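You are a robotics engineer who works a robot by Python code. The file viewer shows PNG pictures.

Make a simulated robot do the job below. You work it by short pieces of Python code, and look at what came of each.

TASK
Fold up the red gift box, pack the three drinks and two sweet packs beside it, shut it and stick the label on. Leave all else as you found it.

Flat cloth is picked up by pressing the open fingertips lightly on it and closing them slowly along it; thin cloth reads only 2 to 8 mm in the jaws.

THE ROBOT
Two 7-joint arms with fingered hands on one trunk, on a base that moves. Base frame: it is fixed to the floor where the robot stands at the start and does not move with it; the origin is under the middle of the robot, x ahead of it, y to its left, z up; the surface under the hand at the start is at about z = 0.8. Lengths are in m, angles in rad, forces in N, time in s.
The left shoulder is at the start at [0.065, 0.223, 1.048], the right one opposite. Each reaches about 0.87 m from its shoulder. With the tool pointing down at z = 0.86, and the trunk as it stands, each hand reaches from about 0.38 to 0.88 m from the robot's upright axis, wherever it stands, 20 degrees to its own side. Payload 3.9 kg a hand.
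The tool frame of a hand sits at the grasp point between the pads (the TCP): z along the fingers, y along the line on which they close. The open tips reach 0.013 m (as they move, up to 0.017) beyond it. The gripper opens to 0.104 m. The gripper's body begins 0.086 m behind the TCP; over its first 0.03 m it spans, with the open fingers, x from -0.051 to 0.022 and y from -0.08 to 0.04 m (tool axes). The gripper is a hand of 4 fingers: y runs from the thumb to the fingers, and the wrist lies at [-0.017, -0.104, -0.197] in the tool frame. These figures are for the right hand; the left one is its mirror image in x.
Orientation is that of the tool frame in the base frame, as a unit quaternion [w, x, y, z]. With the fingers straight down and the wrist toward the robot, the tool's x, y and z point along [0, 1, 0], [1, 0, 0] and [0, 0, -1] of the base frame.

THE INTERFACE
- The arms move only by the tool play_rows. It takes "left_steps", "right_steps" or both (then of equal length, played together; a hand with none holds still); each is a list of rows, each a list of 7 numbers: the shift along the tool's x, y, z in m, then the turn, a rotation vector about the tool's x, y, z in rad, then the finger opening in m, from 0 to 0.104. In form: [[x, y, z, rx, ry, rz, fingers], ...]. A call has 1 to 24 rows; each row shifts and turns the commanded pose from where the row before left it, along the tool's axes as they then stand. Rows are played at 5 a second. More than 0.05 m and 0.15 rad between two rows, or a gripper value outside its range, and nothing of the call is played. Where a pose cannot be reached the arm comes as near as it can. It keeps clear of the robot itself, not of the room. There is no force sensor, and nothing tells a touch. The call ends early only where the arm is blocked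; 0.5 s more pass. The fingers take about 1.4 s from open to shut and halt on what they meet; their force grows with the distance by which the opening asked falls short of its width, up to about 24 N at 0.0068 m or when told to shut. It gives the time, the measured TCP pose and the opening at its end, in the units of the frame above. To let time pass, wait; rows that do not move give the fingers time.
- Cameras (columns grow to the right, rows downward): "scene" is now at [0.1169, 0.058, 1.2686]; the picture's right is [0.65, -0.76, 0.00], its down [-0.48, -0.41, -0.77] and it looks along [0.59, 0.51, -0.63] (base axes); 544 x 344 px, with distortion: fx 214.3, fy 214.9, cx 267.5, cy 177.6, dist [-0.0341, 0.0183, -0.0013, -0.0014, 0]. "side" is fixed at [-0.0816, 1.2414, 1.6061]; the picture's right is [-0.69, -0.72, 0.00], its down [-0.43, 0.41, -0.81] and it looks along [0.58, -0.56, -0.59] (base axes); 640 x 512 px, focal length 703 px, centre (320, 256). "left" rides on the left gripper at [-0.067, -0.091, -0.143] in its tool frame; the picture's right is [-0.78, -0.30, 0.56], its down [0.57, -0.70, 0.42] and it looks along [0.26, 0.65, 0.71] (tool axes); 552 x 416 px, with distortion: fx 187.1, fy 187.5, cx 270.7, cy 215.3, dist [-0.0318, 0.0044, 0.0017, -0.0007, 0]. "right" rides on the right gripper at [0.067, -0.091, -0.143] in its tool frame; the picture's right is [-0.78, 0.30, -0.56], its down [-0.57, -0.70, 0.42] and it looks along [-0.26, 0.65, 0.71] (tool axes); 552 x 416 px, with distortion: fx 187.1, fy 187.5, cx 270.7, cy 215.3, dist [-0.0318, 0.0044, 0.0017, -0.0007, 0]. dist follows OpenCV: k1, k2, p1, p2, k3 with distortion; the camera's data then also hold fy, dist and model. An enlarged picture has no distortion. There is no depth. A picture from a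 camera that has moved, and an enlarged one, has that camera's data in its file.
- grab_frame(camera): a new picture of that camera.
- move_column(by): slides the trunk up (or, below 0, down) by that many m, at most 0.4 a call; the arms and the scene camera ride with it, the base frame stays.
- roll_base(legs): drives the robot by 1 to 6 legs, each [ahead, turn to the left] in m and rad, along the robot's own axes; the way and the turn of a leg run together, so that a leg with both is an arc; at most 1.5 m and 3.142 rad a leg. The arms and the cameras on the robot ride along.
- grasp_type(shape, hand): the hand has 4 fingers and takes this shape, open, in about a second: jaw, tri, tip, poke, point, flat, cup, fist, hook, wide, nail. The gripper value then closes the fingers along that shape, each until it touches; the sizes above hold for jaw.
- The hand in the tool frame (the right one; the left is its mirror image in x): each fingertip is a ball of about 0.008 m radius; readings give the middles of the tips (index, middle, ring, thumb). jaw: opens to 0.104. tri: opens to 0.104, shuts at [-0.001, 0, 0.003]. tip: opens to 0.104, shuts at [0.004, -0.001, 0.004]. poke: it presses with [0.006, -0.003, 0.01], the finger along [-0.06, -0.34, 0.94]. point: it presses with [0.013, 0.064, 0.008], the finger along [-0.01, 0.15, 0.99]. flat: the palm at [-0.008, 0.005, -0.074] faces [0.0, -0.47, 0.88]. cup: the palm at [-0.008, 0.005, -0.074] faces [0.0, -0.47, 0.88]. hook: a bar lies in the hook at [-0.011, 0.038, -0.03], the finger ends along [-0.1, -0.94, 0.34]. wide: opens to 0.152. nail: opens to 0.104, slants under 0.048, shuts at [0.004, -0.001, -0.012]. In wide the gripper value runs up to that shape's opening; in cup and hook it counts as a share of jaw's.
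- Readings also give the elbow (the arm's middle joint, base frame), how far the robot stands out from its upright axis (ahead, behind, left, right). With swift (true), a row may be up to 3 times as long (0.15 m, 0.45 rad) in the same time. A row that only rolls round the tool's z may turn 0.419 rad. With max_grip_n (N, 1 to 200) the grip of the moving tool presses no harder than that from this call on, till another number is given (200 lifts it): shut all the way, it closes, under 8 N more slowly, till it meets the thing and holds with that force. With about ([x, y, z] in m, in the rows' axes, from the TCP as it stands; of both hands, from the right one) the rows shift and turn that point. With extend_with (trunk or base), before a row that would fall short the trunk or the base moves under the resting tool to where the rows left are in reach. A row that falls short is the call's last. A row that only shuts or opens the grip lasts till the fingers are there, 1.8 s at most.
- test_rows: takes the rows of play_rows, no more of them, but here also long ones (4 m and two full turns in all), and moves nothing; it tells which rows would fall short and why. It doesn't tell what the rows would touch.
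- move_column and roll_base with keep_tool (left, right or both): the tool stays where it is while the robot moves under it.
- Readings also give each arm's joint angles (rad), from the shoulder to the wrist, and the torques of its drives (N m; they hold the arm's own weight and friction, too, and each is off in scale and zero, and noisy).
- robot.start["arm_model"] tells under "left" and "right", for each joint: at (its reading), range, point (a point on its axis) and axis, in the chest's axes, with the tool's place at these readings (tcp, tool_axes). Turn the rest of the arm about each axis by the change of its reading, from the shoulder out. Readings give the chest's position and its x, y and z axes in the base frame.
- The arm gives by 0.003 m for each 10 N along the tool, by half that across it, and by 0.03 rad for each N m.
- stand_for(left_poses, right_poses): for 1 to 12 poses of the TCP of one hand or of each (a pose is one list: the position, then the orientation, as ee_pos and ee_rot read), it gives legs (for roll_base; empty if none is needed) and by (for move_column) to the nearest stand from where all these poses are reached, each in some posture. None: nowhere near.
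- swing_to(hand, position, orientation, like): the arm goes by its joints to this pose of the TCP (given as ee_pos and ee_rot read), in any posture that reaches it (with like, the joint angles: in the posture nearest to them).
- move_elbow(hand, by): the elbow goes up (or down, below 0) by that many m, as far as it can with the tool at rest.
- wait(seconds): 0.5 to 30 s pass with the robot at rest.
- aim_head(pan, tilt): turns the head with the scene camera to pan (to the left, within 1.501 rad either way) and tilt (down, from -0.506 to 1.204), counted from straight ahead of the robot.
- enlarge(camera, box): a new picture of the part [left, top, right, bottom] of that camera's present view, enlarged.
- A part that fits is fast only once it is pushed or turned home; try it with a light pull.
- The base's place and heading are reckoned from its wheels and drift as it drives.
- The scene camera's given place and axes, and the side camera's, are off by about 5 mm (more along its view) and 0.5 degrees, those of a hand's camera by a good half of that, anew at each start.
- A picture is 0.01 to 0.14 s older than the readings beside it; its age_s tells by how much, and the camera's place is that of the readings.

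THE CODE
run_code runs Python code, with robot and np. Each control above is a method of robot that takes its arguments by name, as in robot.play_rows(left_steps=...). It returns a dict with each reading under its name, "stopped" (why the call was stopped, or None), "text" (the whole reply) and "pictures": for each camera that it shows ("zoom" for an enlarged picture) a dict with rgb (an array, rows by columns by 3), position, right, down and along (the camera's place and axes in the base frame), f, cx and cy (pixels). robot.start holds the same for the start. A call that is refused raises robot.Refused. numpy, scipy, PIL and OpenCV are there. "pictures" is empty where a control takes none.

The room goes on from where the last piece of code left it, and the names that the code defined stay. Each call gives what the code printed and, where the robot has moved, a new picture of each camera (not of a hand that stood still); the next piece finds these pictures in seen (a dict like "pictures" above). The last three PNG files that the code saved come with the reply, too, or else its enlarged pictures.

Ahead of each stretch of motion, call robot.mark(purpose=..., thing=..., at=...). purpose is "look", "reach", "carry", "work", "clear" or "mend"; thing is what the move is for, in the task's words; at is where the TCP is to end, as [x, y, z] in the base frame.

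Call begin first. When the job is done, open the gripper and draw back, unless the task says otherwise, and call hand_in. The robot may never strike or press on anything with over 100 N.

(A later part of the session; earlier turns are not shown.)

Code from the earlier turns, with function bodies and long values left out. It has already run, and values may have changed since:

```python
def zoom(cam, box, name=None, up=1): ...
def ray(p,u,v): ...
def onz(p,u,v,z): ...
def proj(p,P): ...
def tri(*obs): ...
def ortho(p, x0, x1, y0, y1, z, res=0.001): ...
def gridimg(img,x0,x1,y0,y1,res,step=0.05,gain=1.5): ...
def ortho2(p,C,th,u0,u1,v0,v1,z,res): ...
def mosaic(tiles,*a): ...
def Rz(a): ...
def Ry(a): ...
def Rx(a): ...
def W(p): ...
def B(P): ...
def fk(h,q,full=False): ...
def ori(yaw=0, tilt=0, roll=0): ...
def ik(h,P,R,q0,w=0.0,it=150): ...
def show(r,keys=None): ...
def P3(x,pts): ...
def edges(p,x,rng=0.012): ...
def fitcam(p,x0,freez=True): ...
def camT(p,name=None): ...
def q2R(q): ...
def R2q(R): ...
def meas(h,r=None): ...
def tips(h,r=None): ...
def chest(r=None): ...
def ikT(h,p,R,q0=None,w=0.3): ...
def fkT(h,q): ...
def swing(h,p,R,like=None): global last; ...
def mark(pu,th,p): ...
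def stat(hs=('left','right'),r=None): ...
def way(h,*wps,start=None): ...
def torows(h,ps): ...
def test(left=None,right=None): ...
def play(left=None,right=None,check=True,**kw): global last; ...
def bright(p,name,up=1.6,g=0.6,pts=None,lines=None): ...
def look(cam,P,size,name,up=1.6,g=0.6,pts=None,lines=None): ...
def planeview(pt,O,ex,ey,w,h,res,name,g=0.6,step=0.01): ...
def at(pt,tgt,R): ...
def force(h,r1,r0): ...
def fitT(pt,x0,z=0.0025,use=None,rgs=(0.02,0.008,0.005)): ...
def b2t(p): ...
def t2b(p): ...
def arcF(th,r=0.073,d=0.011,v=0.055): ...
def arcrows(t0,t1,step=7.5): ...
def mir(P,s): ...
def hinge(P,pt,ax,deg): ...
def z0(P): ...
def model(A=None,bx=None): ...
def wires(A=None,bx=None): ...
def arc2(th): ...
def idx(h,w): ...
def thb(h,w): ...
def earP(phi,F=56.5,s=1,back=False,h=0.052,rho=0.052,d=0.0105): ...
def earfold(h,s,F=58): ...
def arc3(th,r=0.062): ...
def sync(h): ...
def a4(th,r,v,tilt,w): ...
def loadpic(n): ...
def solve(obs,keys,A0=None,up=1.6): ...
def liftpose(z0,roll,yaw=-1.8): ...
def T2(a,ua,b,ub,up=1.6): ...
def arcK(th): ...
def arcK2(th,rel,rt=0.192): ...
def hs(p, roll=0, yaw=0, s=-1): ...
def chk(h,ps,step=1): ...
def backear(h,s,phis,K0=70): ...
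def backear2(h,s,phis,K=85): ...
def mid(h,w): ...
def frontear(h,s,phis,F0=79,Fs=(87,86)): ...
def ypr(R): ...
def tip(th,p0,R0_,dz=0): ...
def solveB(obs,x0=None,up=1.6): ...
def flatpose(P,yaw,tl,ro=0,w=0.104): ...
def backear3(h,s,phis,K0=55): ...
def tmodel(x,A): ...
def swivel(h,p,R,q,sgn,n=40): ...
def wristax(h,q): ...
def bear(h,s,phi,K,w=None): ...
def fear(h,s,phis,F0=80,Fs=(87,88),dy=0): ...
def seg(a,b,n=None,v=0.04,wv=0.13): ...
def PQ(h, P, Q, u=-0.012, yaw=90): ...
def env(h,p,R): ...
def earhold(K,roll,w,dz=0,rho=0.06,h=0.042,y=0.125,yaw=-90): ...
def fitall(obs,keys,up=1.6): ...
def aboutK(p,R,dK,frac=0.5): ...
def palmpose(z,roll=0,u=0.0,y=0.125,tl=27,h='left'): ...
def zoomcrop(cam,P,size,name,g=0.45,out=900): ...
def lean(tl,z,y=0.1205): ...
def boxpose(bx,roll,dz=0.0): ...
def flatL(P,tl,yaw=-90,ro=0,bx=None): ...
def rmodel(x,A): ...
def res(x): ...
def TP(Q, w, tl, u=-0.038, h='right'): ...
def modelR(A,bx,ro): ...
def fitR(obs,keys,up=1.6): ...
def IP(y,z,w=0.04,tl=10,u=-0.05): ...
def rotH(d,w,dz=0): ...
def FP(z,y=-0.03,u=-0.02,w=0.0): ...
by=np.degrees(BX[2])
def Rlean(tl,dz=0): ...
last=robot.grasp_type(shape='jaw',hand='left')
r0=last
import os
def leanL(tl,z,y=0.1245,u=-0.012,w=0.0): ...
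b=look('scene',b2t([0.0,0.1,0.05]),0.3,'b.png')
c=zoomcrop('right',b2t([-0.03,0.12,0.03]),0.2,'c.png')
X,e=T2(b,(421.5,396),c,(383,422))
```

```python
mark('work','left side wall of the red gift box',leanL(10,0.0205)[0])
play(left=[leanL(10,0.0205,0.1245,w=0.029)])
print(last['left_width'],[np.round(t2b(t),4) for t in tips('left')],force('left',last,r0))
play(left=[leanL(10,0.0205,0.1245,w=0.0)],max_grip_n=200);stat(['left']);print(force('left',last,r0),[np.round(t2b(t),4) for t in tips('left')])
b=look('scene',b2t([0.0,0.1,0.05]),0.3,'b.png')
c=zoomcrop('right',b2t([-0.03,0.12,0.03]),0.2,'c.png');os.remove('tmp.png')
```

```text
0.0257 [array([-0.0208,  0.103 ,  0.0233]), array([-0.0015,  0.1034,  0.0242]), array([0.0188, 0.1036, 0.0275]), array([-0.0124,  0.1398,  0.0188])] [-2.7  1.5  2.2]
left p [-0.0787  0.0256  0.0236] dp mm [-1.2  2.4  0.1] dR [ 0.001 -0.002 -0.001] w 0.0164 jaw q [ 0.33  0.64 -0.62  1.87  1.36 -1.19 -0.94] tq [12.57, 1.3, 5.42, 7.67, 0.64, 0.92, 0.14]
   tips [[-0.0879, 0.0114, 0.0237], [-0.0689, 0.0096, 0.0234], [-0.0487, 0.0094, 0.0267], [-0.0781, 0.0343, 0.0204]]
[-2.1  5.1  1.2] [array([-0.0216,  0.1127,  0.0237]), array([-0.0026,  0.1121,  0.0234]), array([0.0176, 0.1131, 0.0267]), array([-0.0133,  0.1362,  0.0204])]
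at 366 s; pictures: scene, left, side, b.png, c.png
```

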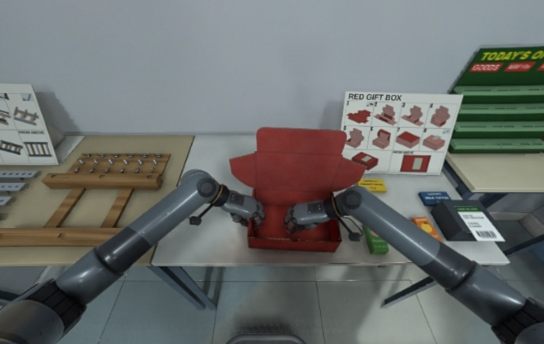

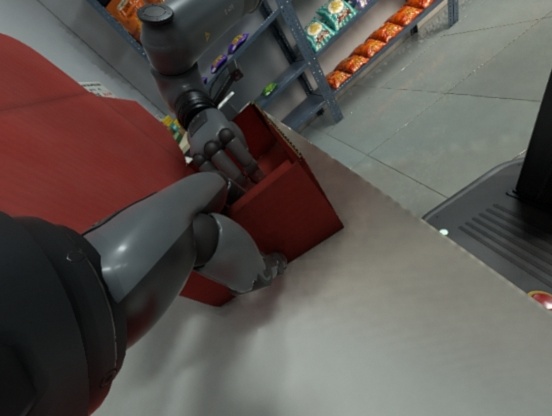

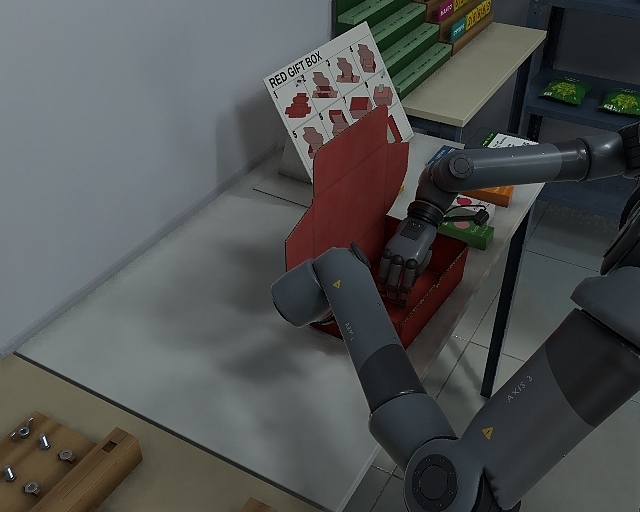

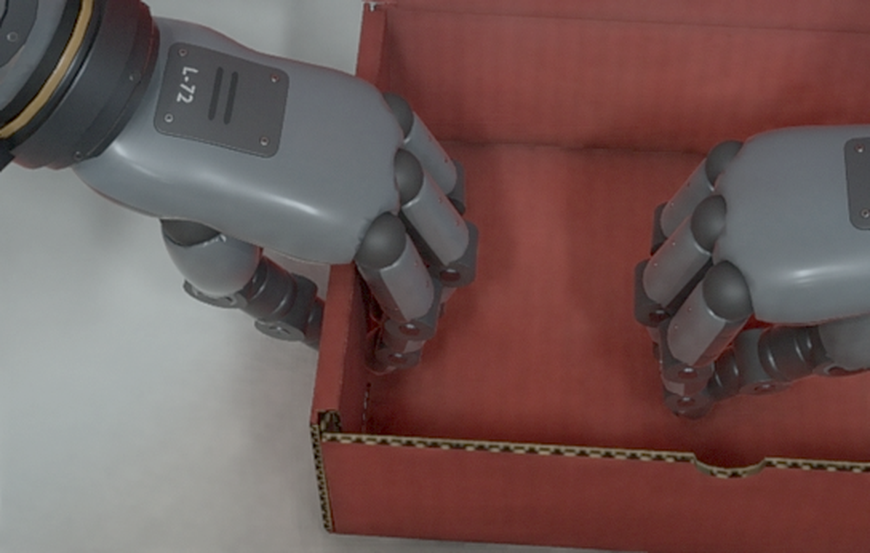

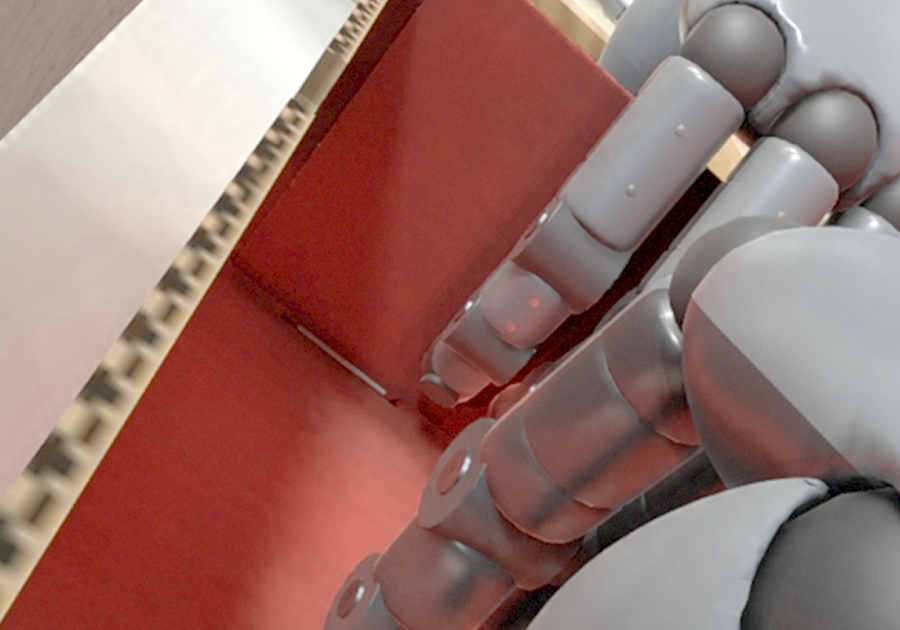

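```python
r2=last
mark('work','left side wall of the red gift box',leanL(13,0.005,0.125)[0])
play(left=[leanL(11,0.016,0.1255),leanL(12,0.011,0.1255),leanL(13,0.0065,0.125),leanL(13,0.003,0.125)]);stat();print(force('left',last,r2),[np.round(t2b(t),4) for t in tips('left')])
b=look('scene',b2t([0.0,0.1,0.05]),0.3,'b.png')
c=zoomcrop('right',b2t([-0.04,0.12,0.015]),0.12,'c.png');os.remove('tmp.png')
```

```text
left p [-0.0775  0.0275  0.0198] dp mm [ 0.   3.7 13.9] dR [-0.004 -0.014 -0.001] w 0.0126 jaw q [ 0.31  0.63 -0.59  1.84  1.42 -1.17 -1.02] tq [5.11, 1.3, -1.96, 0.13, -1.05, 0.88, -0.49]
   tips [[-0.0863, 0.0143, 0.0197], [-0.0673, 0.0138, 0.0209], [-0.0477, 0.0119, 0.0229], [-0.0768, 0.0337, 0.0171]]
right p [-0.0943 -0.106   0.0156] dp mm [1.2 0.9 6.3] dR [ 0.002 -0.013 -0.004] w 0.0 jaw q [ 0.22  0.82 -0.6   1.93  1.56 -0.96 -1.04] tq [6.43, 4.36, 1.61, 4.42, 0.16, -0.73, -0.01]
   tips [[-0.1008, -0.0965, 0.0137], [-0.083, -0.101, 0.0127], [-0.0639, -0.1035, 0.0171], [-0.0926, -0.1049, 0.0142]]
[-5.9  8.6 28.7] [array([-0.0202,  0.1156,  0.0197]), array([-0.0012,  0.1164,  0.0209]), array([0.0184, 0.1156, 0.0229]), array([-0.012 ,  0.1356,  0.0171])]
at 367 s; pictures: scene, left, side, b.png, c.png
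```

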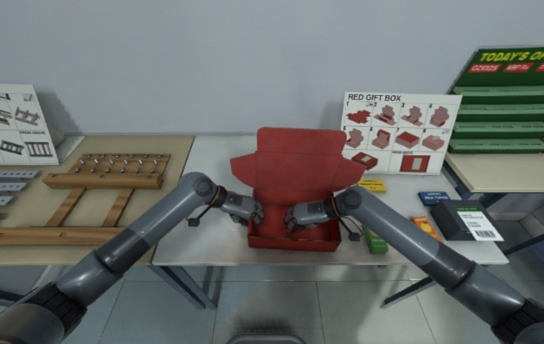

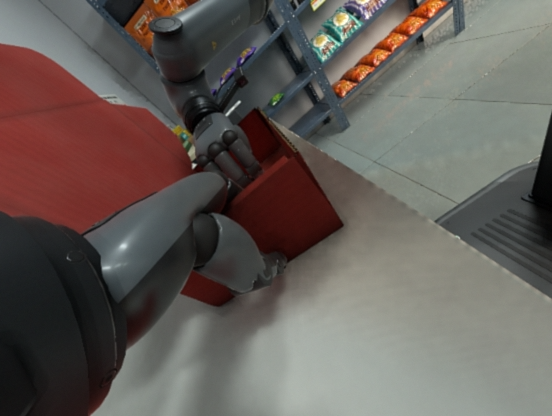

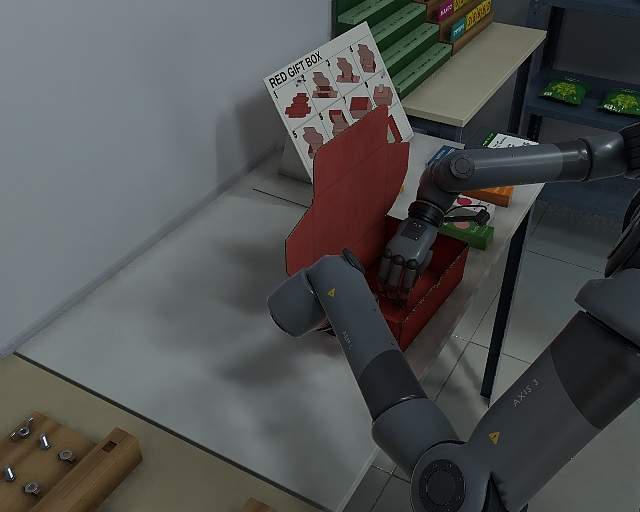

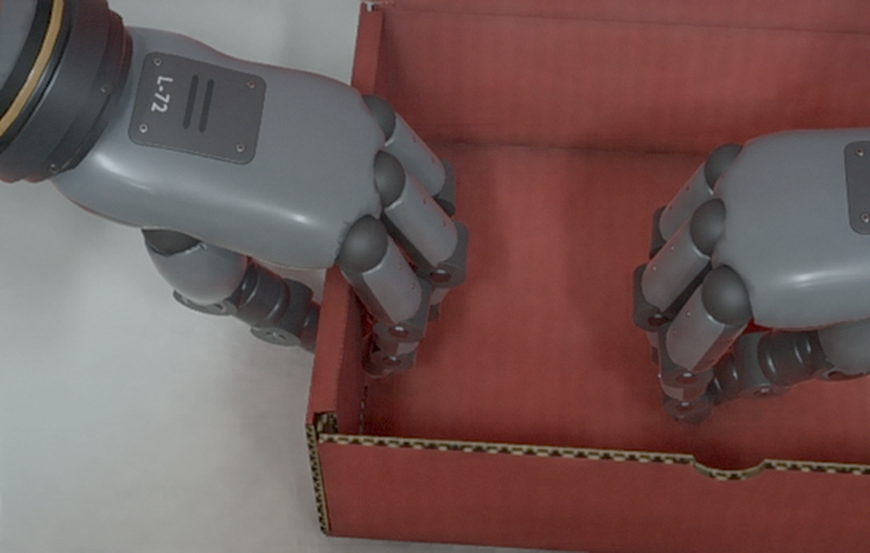

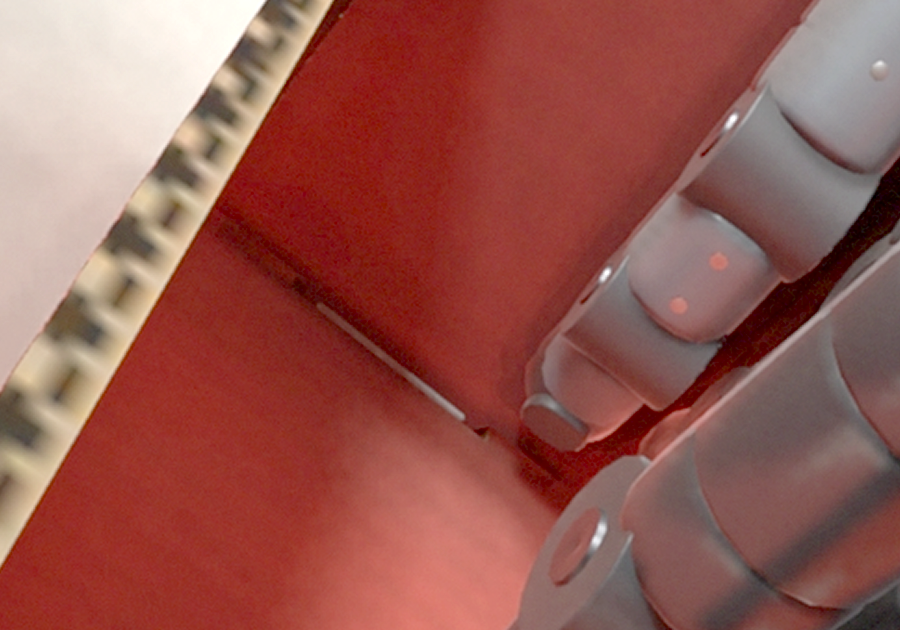

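```python
c=zoomcrop('right',b2t([-0.04,0.12,0.005]),0.07,'c.png')
b=zoomcrop('scene',b2t([-0.03,0.12,0.01]),0.12,'b.png')
a=zoomcrop('scene',b2t([0.02,-0.12,0.01]),0.12,'a.png');os.remove('tmp.png')
```

```text
at 367 s; pictures: c.png, b.png, a.png
```

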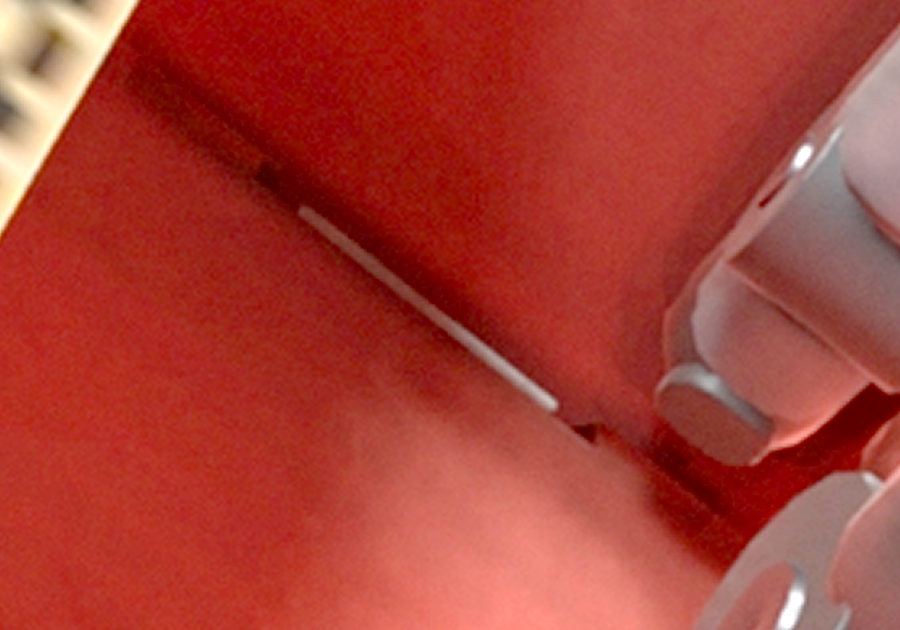

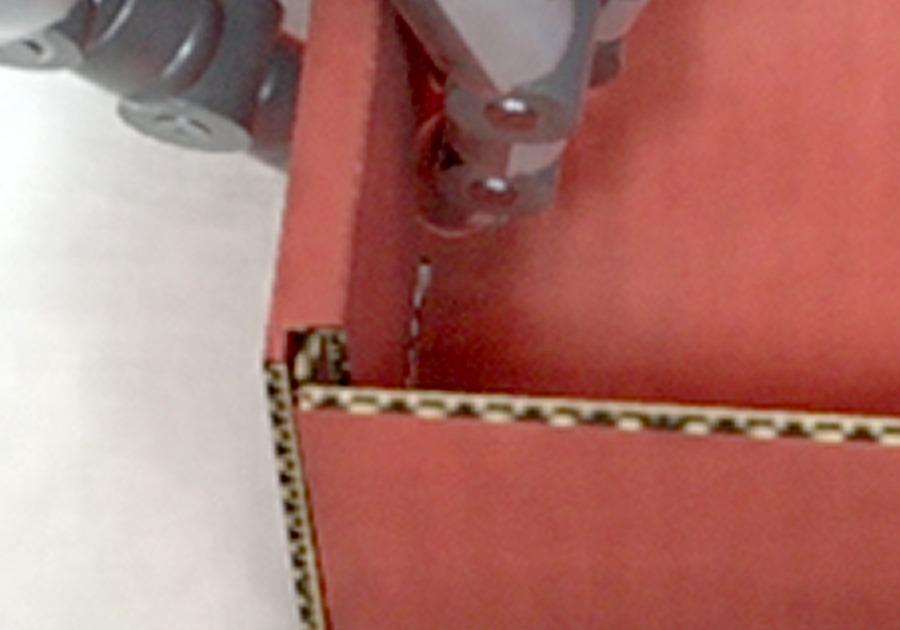

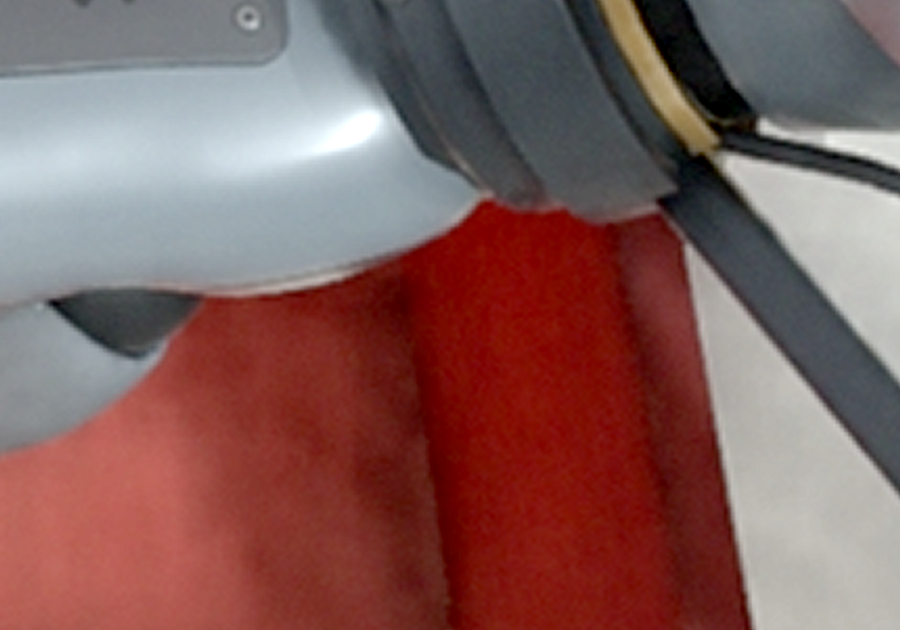

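```python
mark('work','left side wall of the red gift box',leanL(14,-0.001,0.123)[0])
play(left=[leanL(13,0.002,0.1245),leanL(13.5,0.0,0.1235),leanL(14,-0.002,0.123),leanL(14,-0.002,0.123)],max_grip_n=12);stat();print(force('left',last,r2),[np.round(t2b(t),4) for t in tips('left')])
c=zoomcrop('right',b2t([-0.04,0.12,0.005]),0.07,'c.png')
b=zoomcrop('scene',b2t([0.0,0.12,0.04]),0.25,'b.png');os.remove('tmp.png')
```

```text
left p [-0.0772  0.0251  0.0132] dp mm [ 0.4  3.3 12.3] dR [ 0.01  -0.011  0.003] w 0.0141 jaw q [ 0.31  0.62 -0.6   1.82  1.41 -1.16 -1.03] tq [4.47, 1.61, -2.28, 1.1, -0.41, 0.48, -0.3]
   tips [[-0.0856, 0.0129, 0.0129], [-0.067, 0.0115, 0.0144], [-0.0472, 0.0108, 0.0161], [-0.0766, 0.0335, 0.0093]]
right p [-0.0945 -0.1061  0.0156] dp mm [1.  0.9 6.3] dR [ 0.004 -0.013 -0.004] w 0.0 jaw q [ 0.22  0.82 -0.6   1.93  1.56 -0.96 -1.04] tq [5.72, 5.08, 2.13, 4.61, -0.14, -0.72, 0.03]
   tips [[-0.101, -0.0965, 0.0137], [-0.0833, -0.101, 0.0127], [-0.0641, -0.1036, 0.0171], [-0.0928, -0.1049, 0.0142]]
[-2.4  7.6 26. ] [array([-0.0194,  0.1143,  0.0129]), array([-0.0008,  0.1141,  0.0144]), array([0.019 , 0.1146, 0.0161]), array([-0.0117,  0.1355,  0.0093])]
at 368 s; pictures: scene, left, side, c.png, b.png
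```

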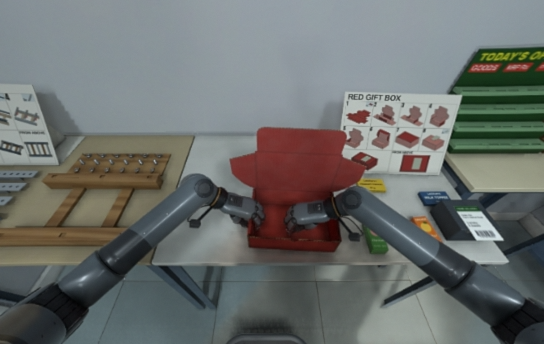

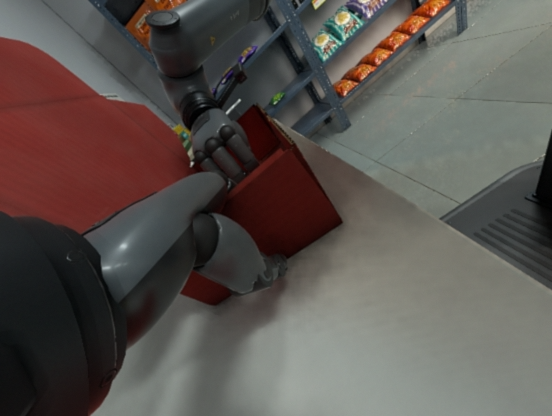

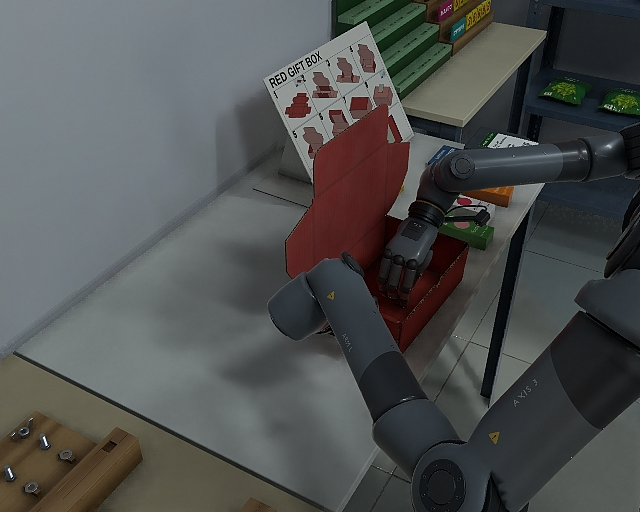

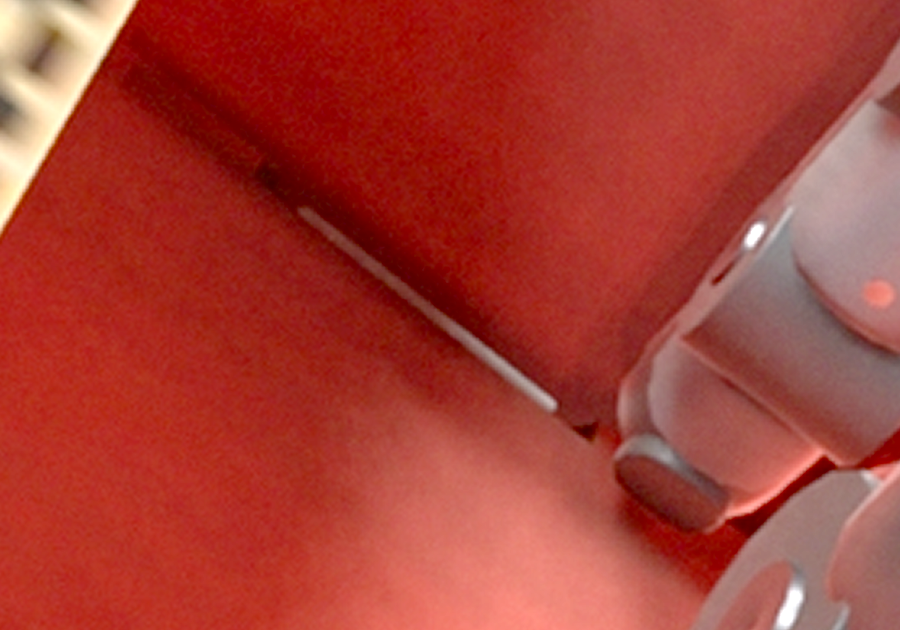

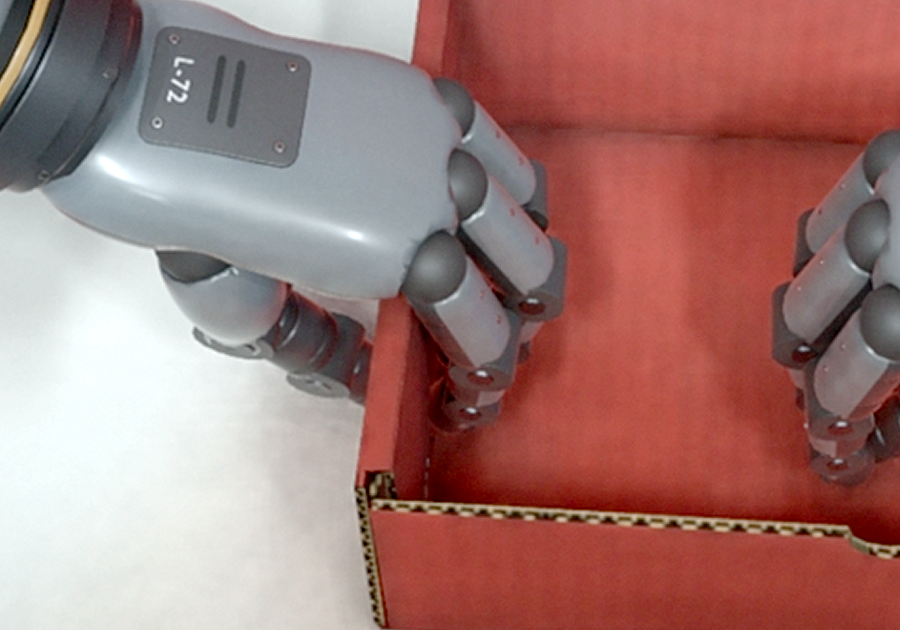

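```python
mark('work','left side wall of the red gift box',leanL(18,-0.005,0.122)[0])
play(left=[leanL(16,-0.002,0.1225),leanL(18,-0.003,0.122),leanL(19,-0.0055,0.1215),leanL(19,-0.0055,0.1215)]);stat();print(force('left',last,r2),[np.round(t2b(t),4) for t in tips('left')])
c=zoomcrop('right',b2t([-0.04,0.12,0.005]),0.07,'c.png')
b=zoomcrop('scene',b2t([0.0,0.12,0.04]),0.25,'b.png');os.remove('tmp.png')
```

```text
left p [-0.0773  0.0248  0.0166] dp mm [ 0.3  4.3 19.3] dR [ 0.05  -0.02   0.007] w 0.0136 jaw q [ 0.3   0.62 -0.57  1.8   1.46 -1.15 -1.07] tq [0.18, 1.31, -4.33, -1.73, -0.28, 0.41, -0.52]
   tips [[-0.0856, 0.0126, 0.0168], [-0.0671, 0.0113, 0.0184], [-0.0473, 0.0108, 0.0203], [-0.0766, 0.034, 0.012]]
right p [-0.0957 -0.1051  0.0162] dp mm [-0.2  1.9  6.9] dR [ 0.004 -0.015 -0.005] w 0.0 jaw q [ 0.22  0.82 -0.59  1.93  1.56 -0.96 -1.04] tq [5.3, 5.61, 2.57, 3.0, -0.27, -0.91, -0.03]
   tips [[-0.1022, -0.0956, 0.0143], [-0.0844, -0.1, 0.0133], [-0.0653, -0.1026, 0.0178], [-0.094, -0.1039, 0.0148]]
[-2.3 11.8 35.5] [array([-0.0194,  0.114 ,  0.0168]), array([-0.0009,  0.1139,  0.0184]), array([0.0189, 0.1145, 0.0203]), array([-0.0118,  0.1359,  0.012 ])]
at 369 s; pictures: scene, side, c.png, b.png
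```

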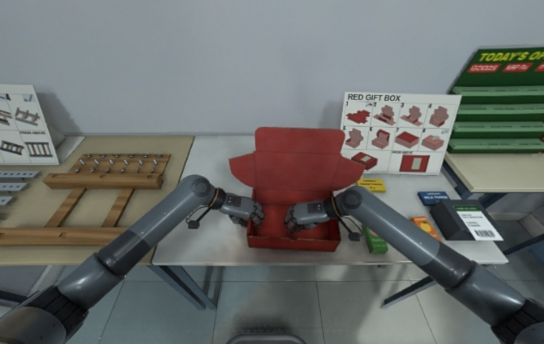

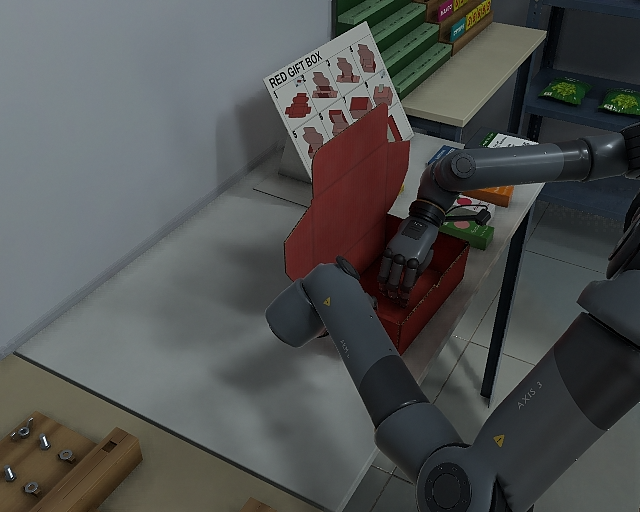

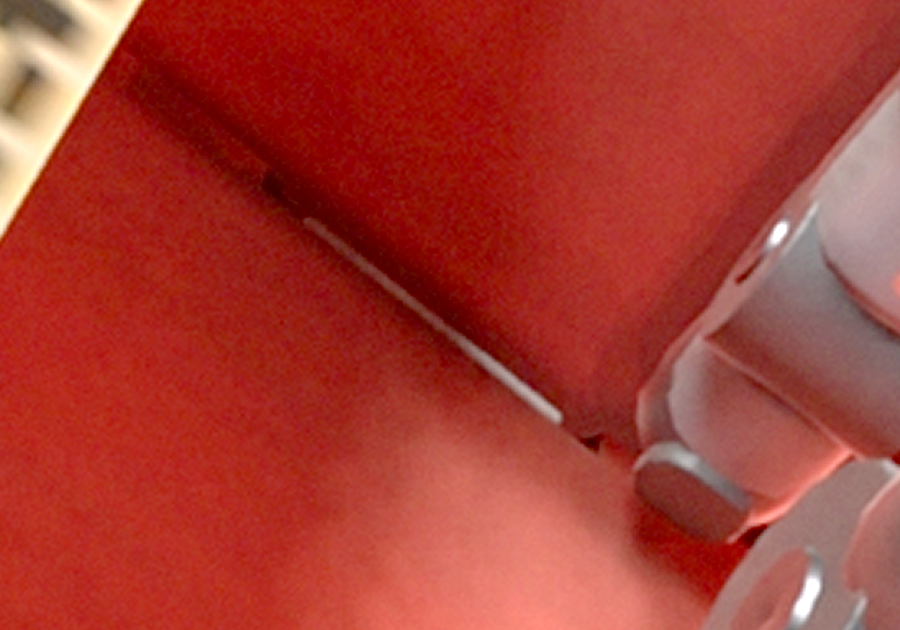

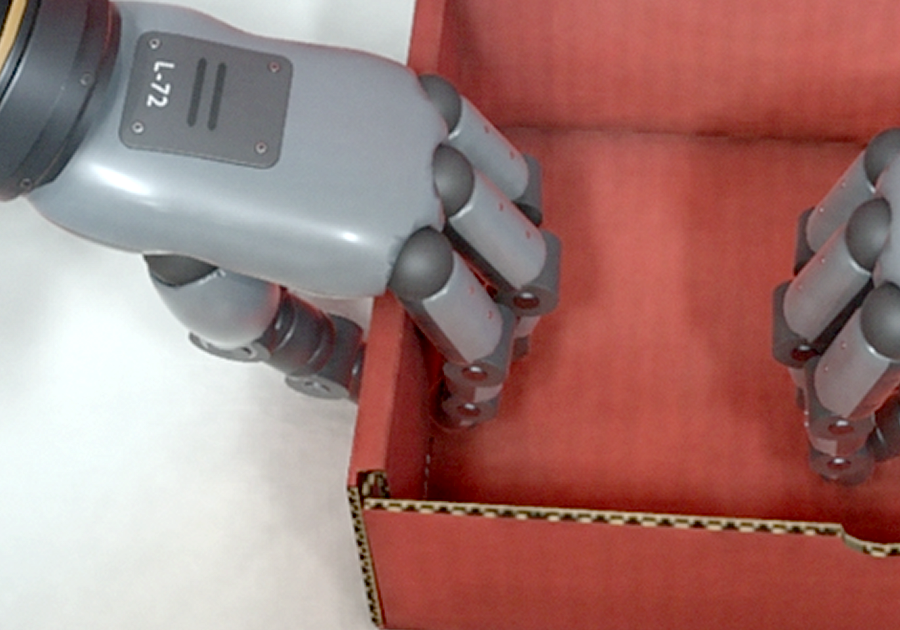

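```python
a=zoomcrop('side',b2t([-0.04,-0.12,0.005]),0.09,'a.png')
b=zoomcrop('scene',b2t([-0.04,-0.12,0.005]),0.1,'b.png')
c=zoomcrop('left',b2t([-0.04,-0.12,0.02]),0.16,'c.png');os.remove('tmp.png')
```

```text
at 369 s; pictures: a.png, b.png, c.png
```

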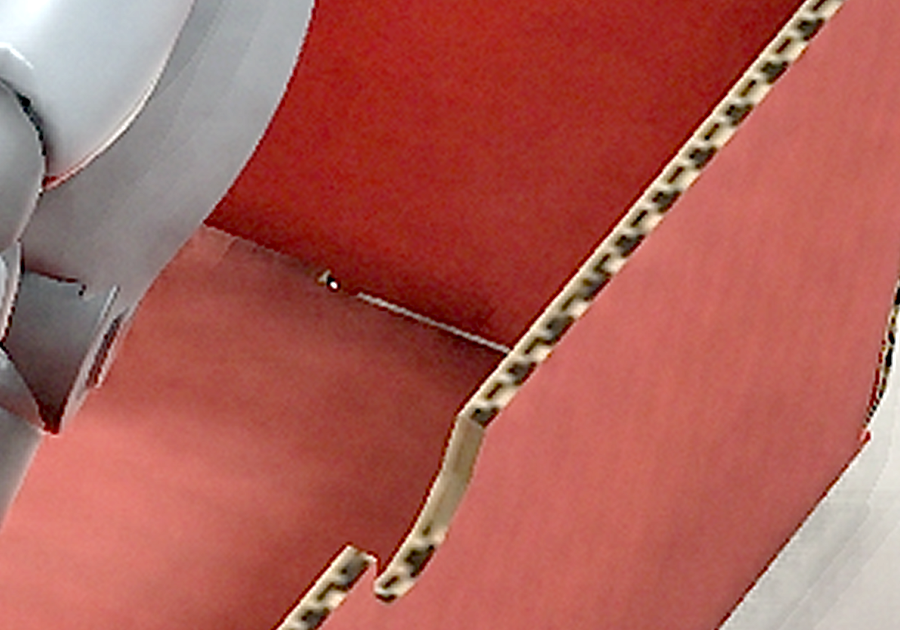

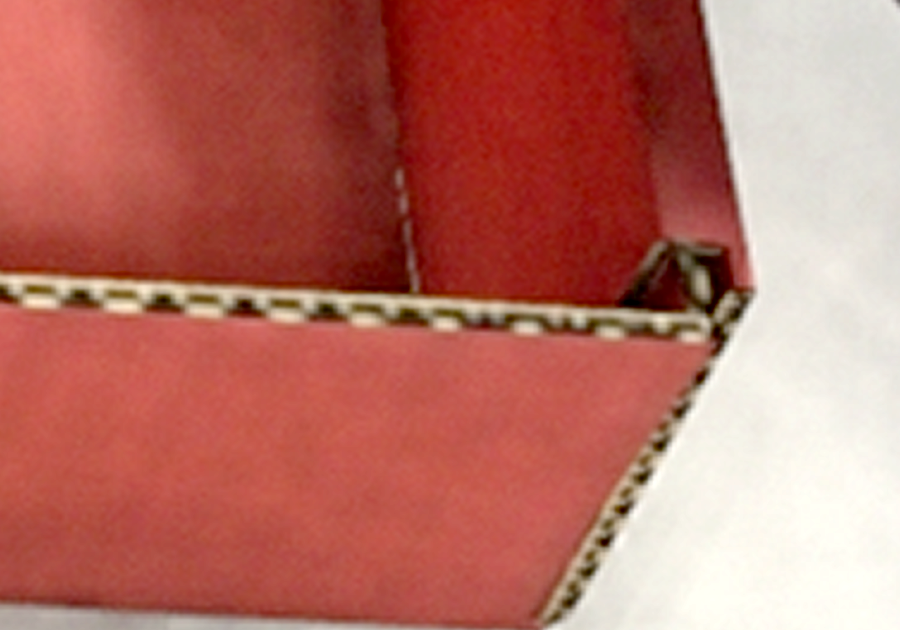

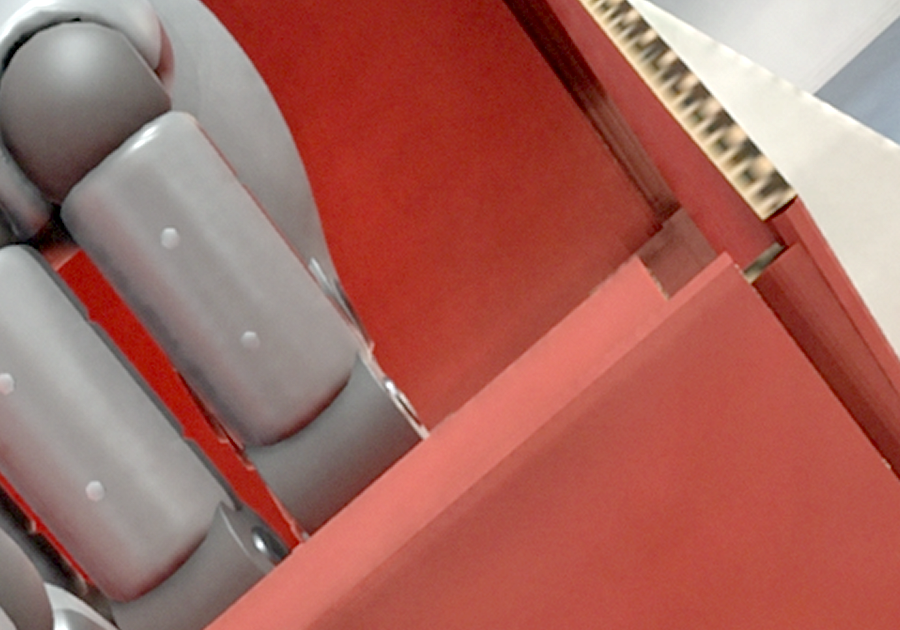

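```python
mark('clear','left side wall of the red gift box',leanL(10,0.04,0.124)[0])
play(left=[leanL(18,0.002,0.123,w=0.024),leanL(16,0.012,0.124,w=0.034),leanL(13,0.026,0.124,w=0.038),leanL(10,0.042,0.124,w=0.04)]);stat();print(force('left',last,r2),[np.round(t2b(t),4) for t in tips('left')])
c=zoomcrop('right',b2t([-0.04,0.12,0.005]),0.09,'c.png')
b=zoomcrop('scene',b2t([0.0,0.12,0.04]),0.25,'b.png');os.remove('tmp.png')
```

```text
left p [-0.079   0.0231  0.0461] dp mm [-1.4  0.5  1.1] dR [-0.005 -0.001  0.003] w 0.0394 jaw q [ 0.35  0.66 -0.6   1.91  1.38 -1.2  -0.89] tq [13.08, 2.67, 5.97, 5.97, -0.01, 0.59, 0.01]
   tips [[-0.0898, -0.0042, 0.0471], [-0.07, -0.0047, 0.0479], [-0.0486, -0.006, 0.0514], [-0.0782, 0.0521, 0.038]]
right p [-0.0949 -0.1064  0.0131] dp mm [0.6 0.6 3.8] dR [ 0.005 -0.008 -0.004] w 0.0 jaw q [ 0.21  0.82 -0.59  1.94  1.56 -0.97 -1.03] tq [6.5, 4.86, 4.27, 2.69, -0.81, -0.09, -0.13]
   tips [[-0.1009, -0.0966, 0.0117], [-0.084, -0.1021, 0.0112], [-0.0645, -0.1038, 0.0145], [-0.0952, -0.1052, 0.0116]]
[-1.6 -2.8  1.3] [array([-0.0226,  0.0971,  0.0471]), array([-0.0028,  0.0977,  0.0479]), array([0.0186, 0.0977, 0.0514]), array([-0.0145,  0.1539,  0.038 ])]
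at 371 s; pictures: scene, left, side, c.png, b.png
```

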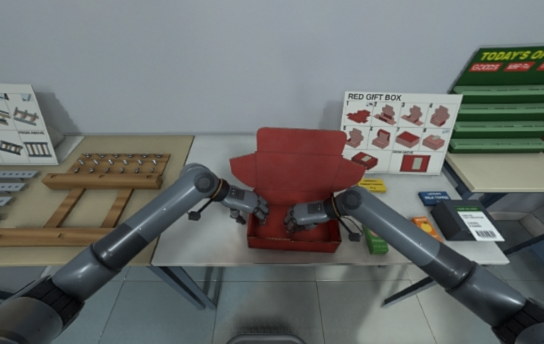

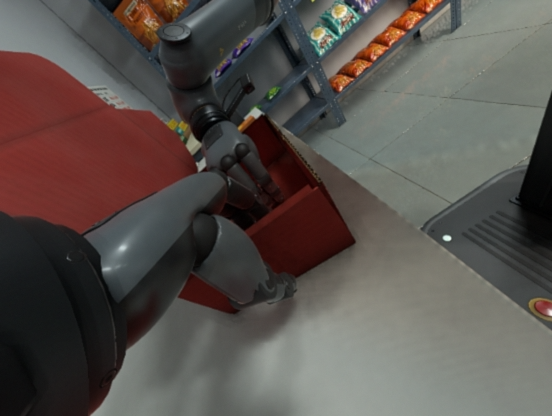

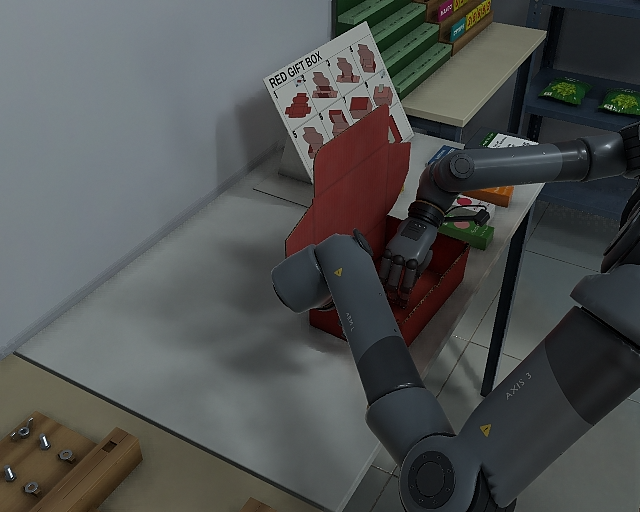

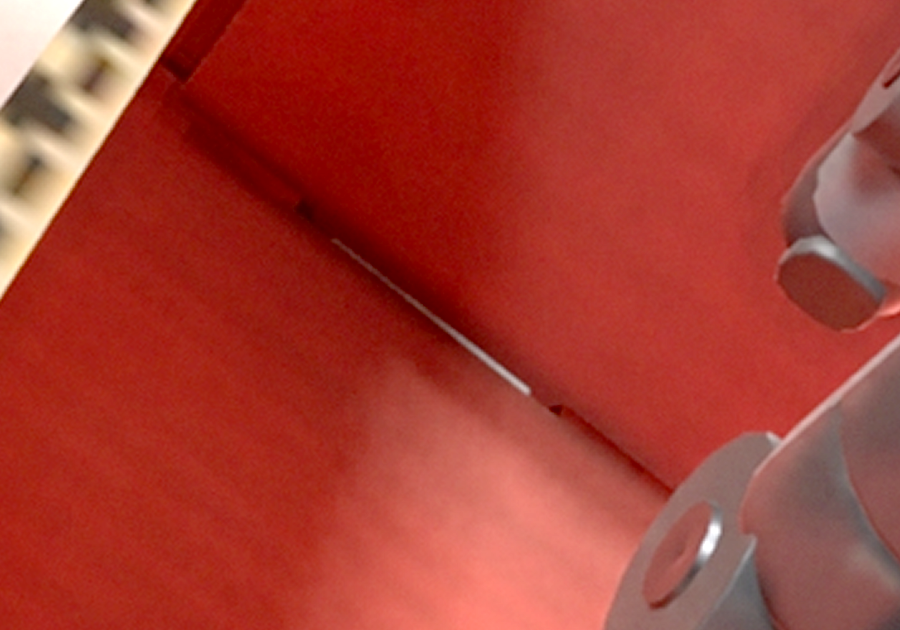

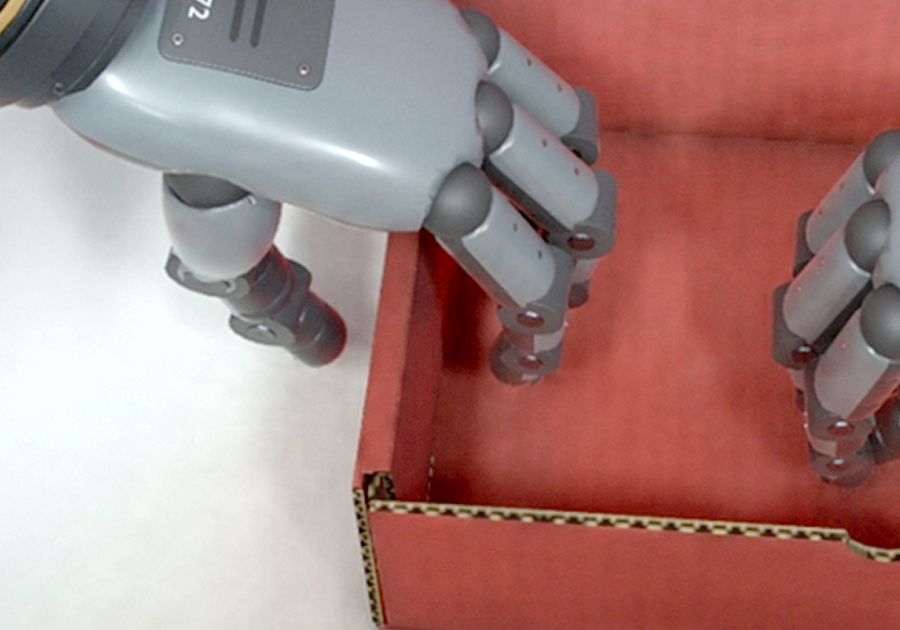

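```python
a=look('side',[-0.06,-0.45,0.03],0.42,'a.png')
b=look('scene',[-0.04,-0.48,0.03],0.5,'b.png')
c=look('side',b2t([0,0,0.06]),0.5,'c.png',lines=wires())
```

```text
at 371 s; pictures: a.png, b.png, c.png
```

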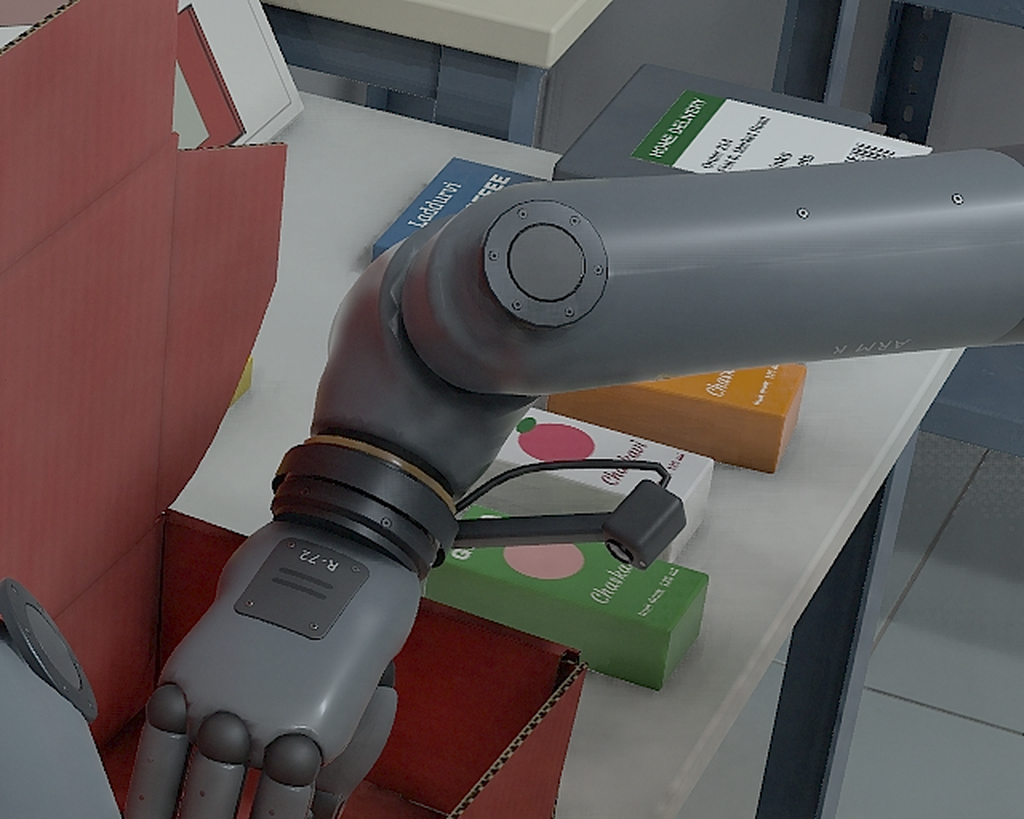

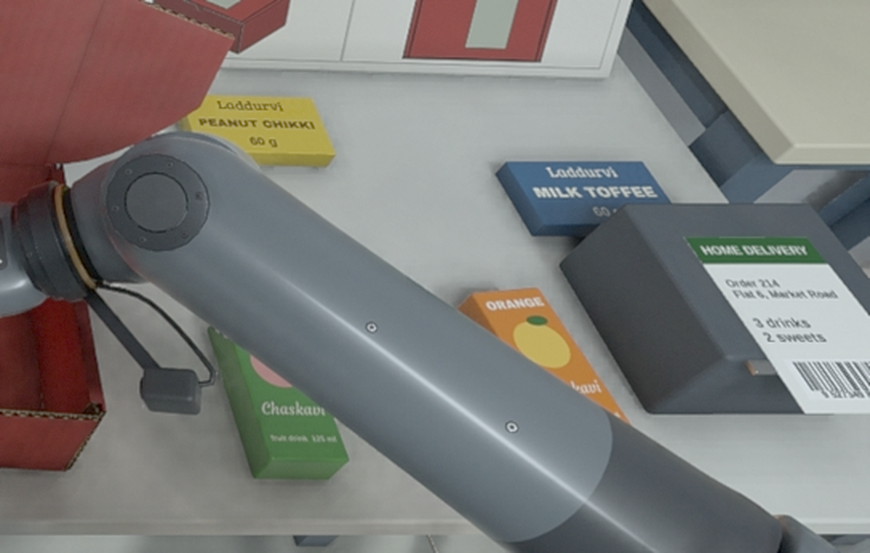

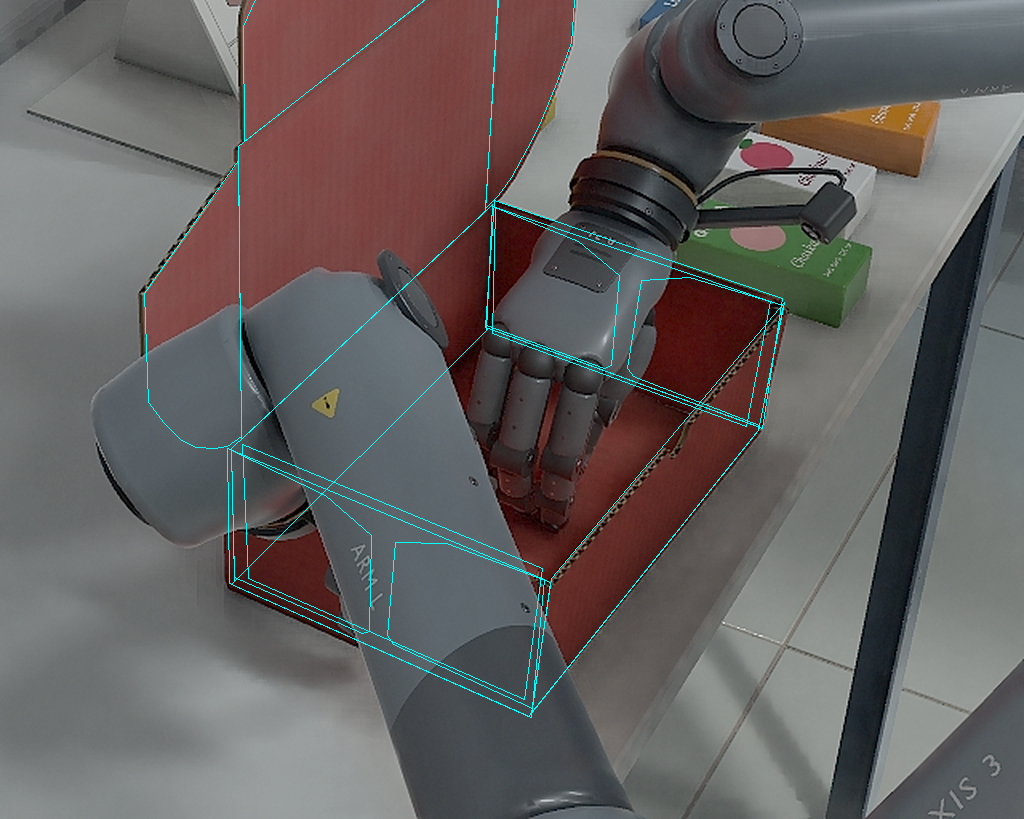

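```python
def oz(pt,uv,z): return np.round(onz(pt,uv[0]/1.6,uv[1]/1.6,z),4)
print('guava FLtop',T2(a,(668,628),b,(282,459)),'FRtop',T2(a,(709,574),b,(348,459)),'FLbot',T2(a,(660,689),b,(254,478)),'BLbot',T2(a,(426,595),b,(208,331)))
print('side only',oz(a,(660,689),0),oz(a,(699,634),0),oz(a,(426,595),0),oz(a,(668,628),0.031),oz(a,(709,574),0.031))
print('scene only',oz(b,(254,478),0),oz(b,(328,478),0),oz(b,(208,331),0))
print('toffee',T2(a,(454,157),b,(640,161)),T2(a,(373,246),b,(506,162)),[oz(b,p,0) for p in((496,175),(532,235))],[oz(b,p,0.02) for p in((506,162),(640,161),(546,224))])
print('disp',[oz(b,p,0) for p in((560,265),(646,413))],T2(a,(556,163),b,(628,204)),T2(a,(645,64),b,(810,206)))
print('chikki',[oz(b,p,0.02) for p in((316,97),(335,155),(208,95))],oz(b,(328,166),0))
```

```text
guava FLtop (array([-0.162 , -0.3408,  0.0251]), 0.0031) FRtop (array([-0.1653, -0.3748,  0.0317]), 0.0036) FLbot (array([-0.1648, -0.3318,  0.0031]), 0.0034) BLbot (array([-0.0715, -0.3274,  0.0157]), 0.0004)
side only [-0.1673 -0.3341  0.    ] [-0.1682 -0.3775  0.    ] [-0.0645 -0.3495  0.    ] [-0.1673 -0.3302  0.031 ] [-0.1689 -0.3735  0.031 ]
scene only [-0.1599 -0.3341  0.    ] [-0.1599 -0.3782  0.    ] [-0.0624 -0.3353  0.    ]
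toffee (array([ 0.0553, -0.6682,  0.0248]), 0.003) (array([ 0.0578, -0.5768,  0.0201]), 0.0032) [array([ 0.0652, -0.5842,  0.    ]), array([ 0.0127, -0.5848,  0.    ])] [array([ 0.0618, -0.5791,  0.02  ]), array([ 0.0627, -0.6759,  0.02  ]), array([ 0.0083, -0.5811,  0.02  ])]
disp [array([-0.0119, -0.5919,  0.    ]), array([-0.119 , -0.5908,  0.    ])] (array([-0.0195, -0.5855,  0.0778]), 0.003) (array([-0.0206, -0.699 ,  0.0778]), 0.0027)
chikki [array([ 0.1236, -0.4649,  0.02  ]), array([ 0.0681, -0.4586,  0.02  ]), array([ 0.1256, -0.3838,  0.02  ])] [ 0.0734 -0.4639  0.    ]
at 371 s; pictures: none, as the robot has not moved
```

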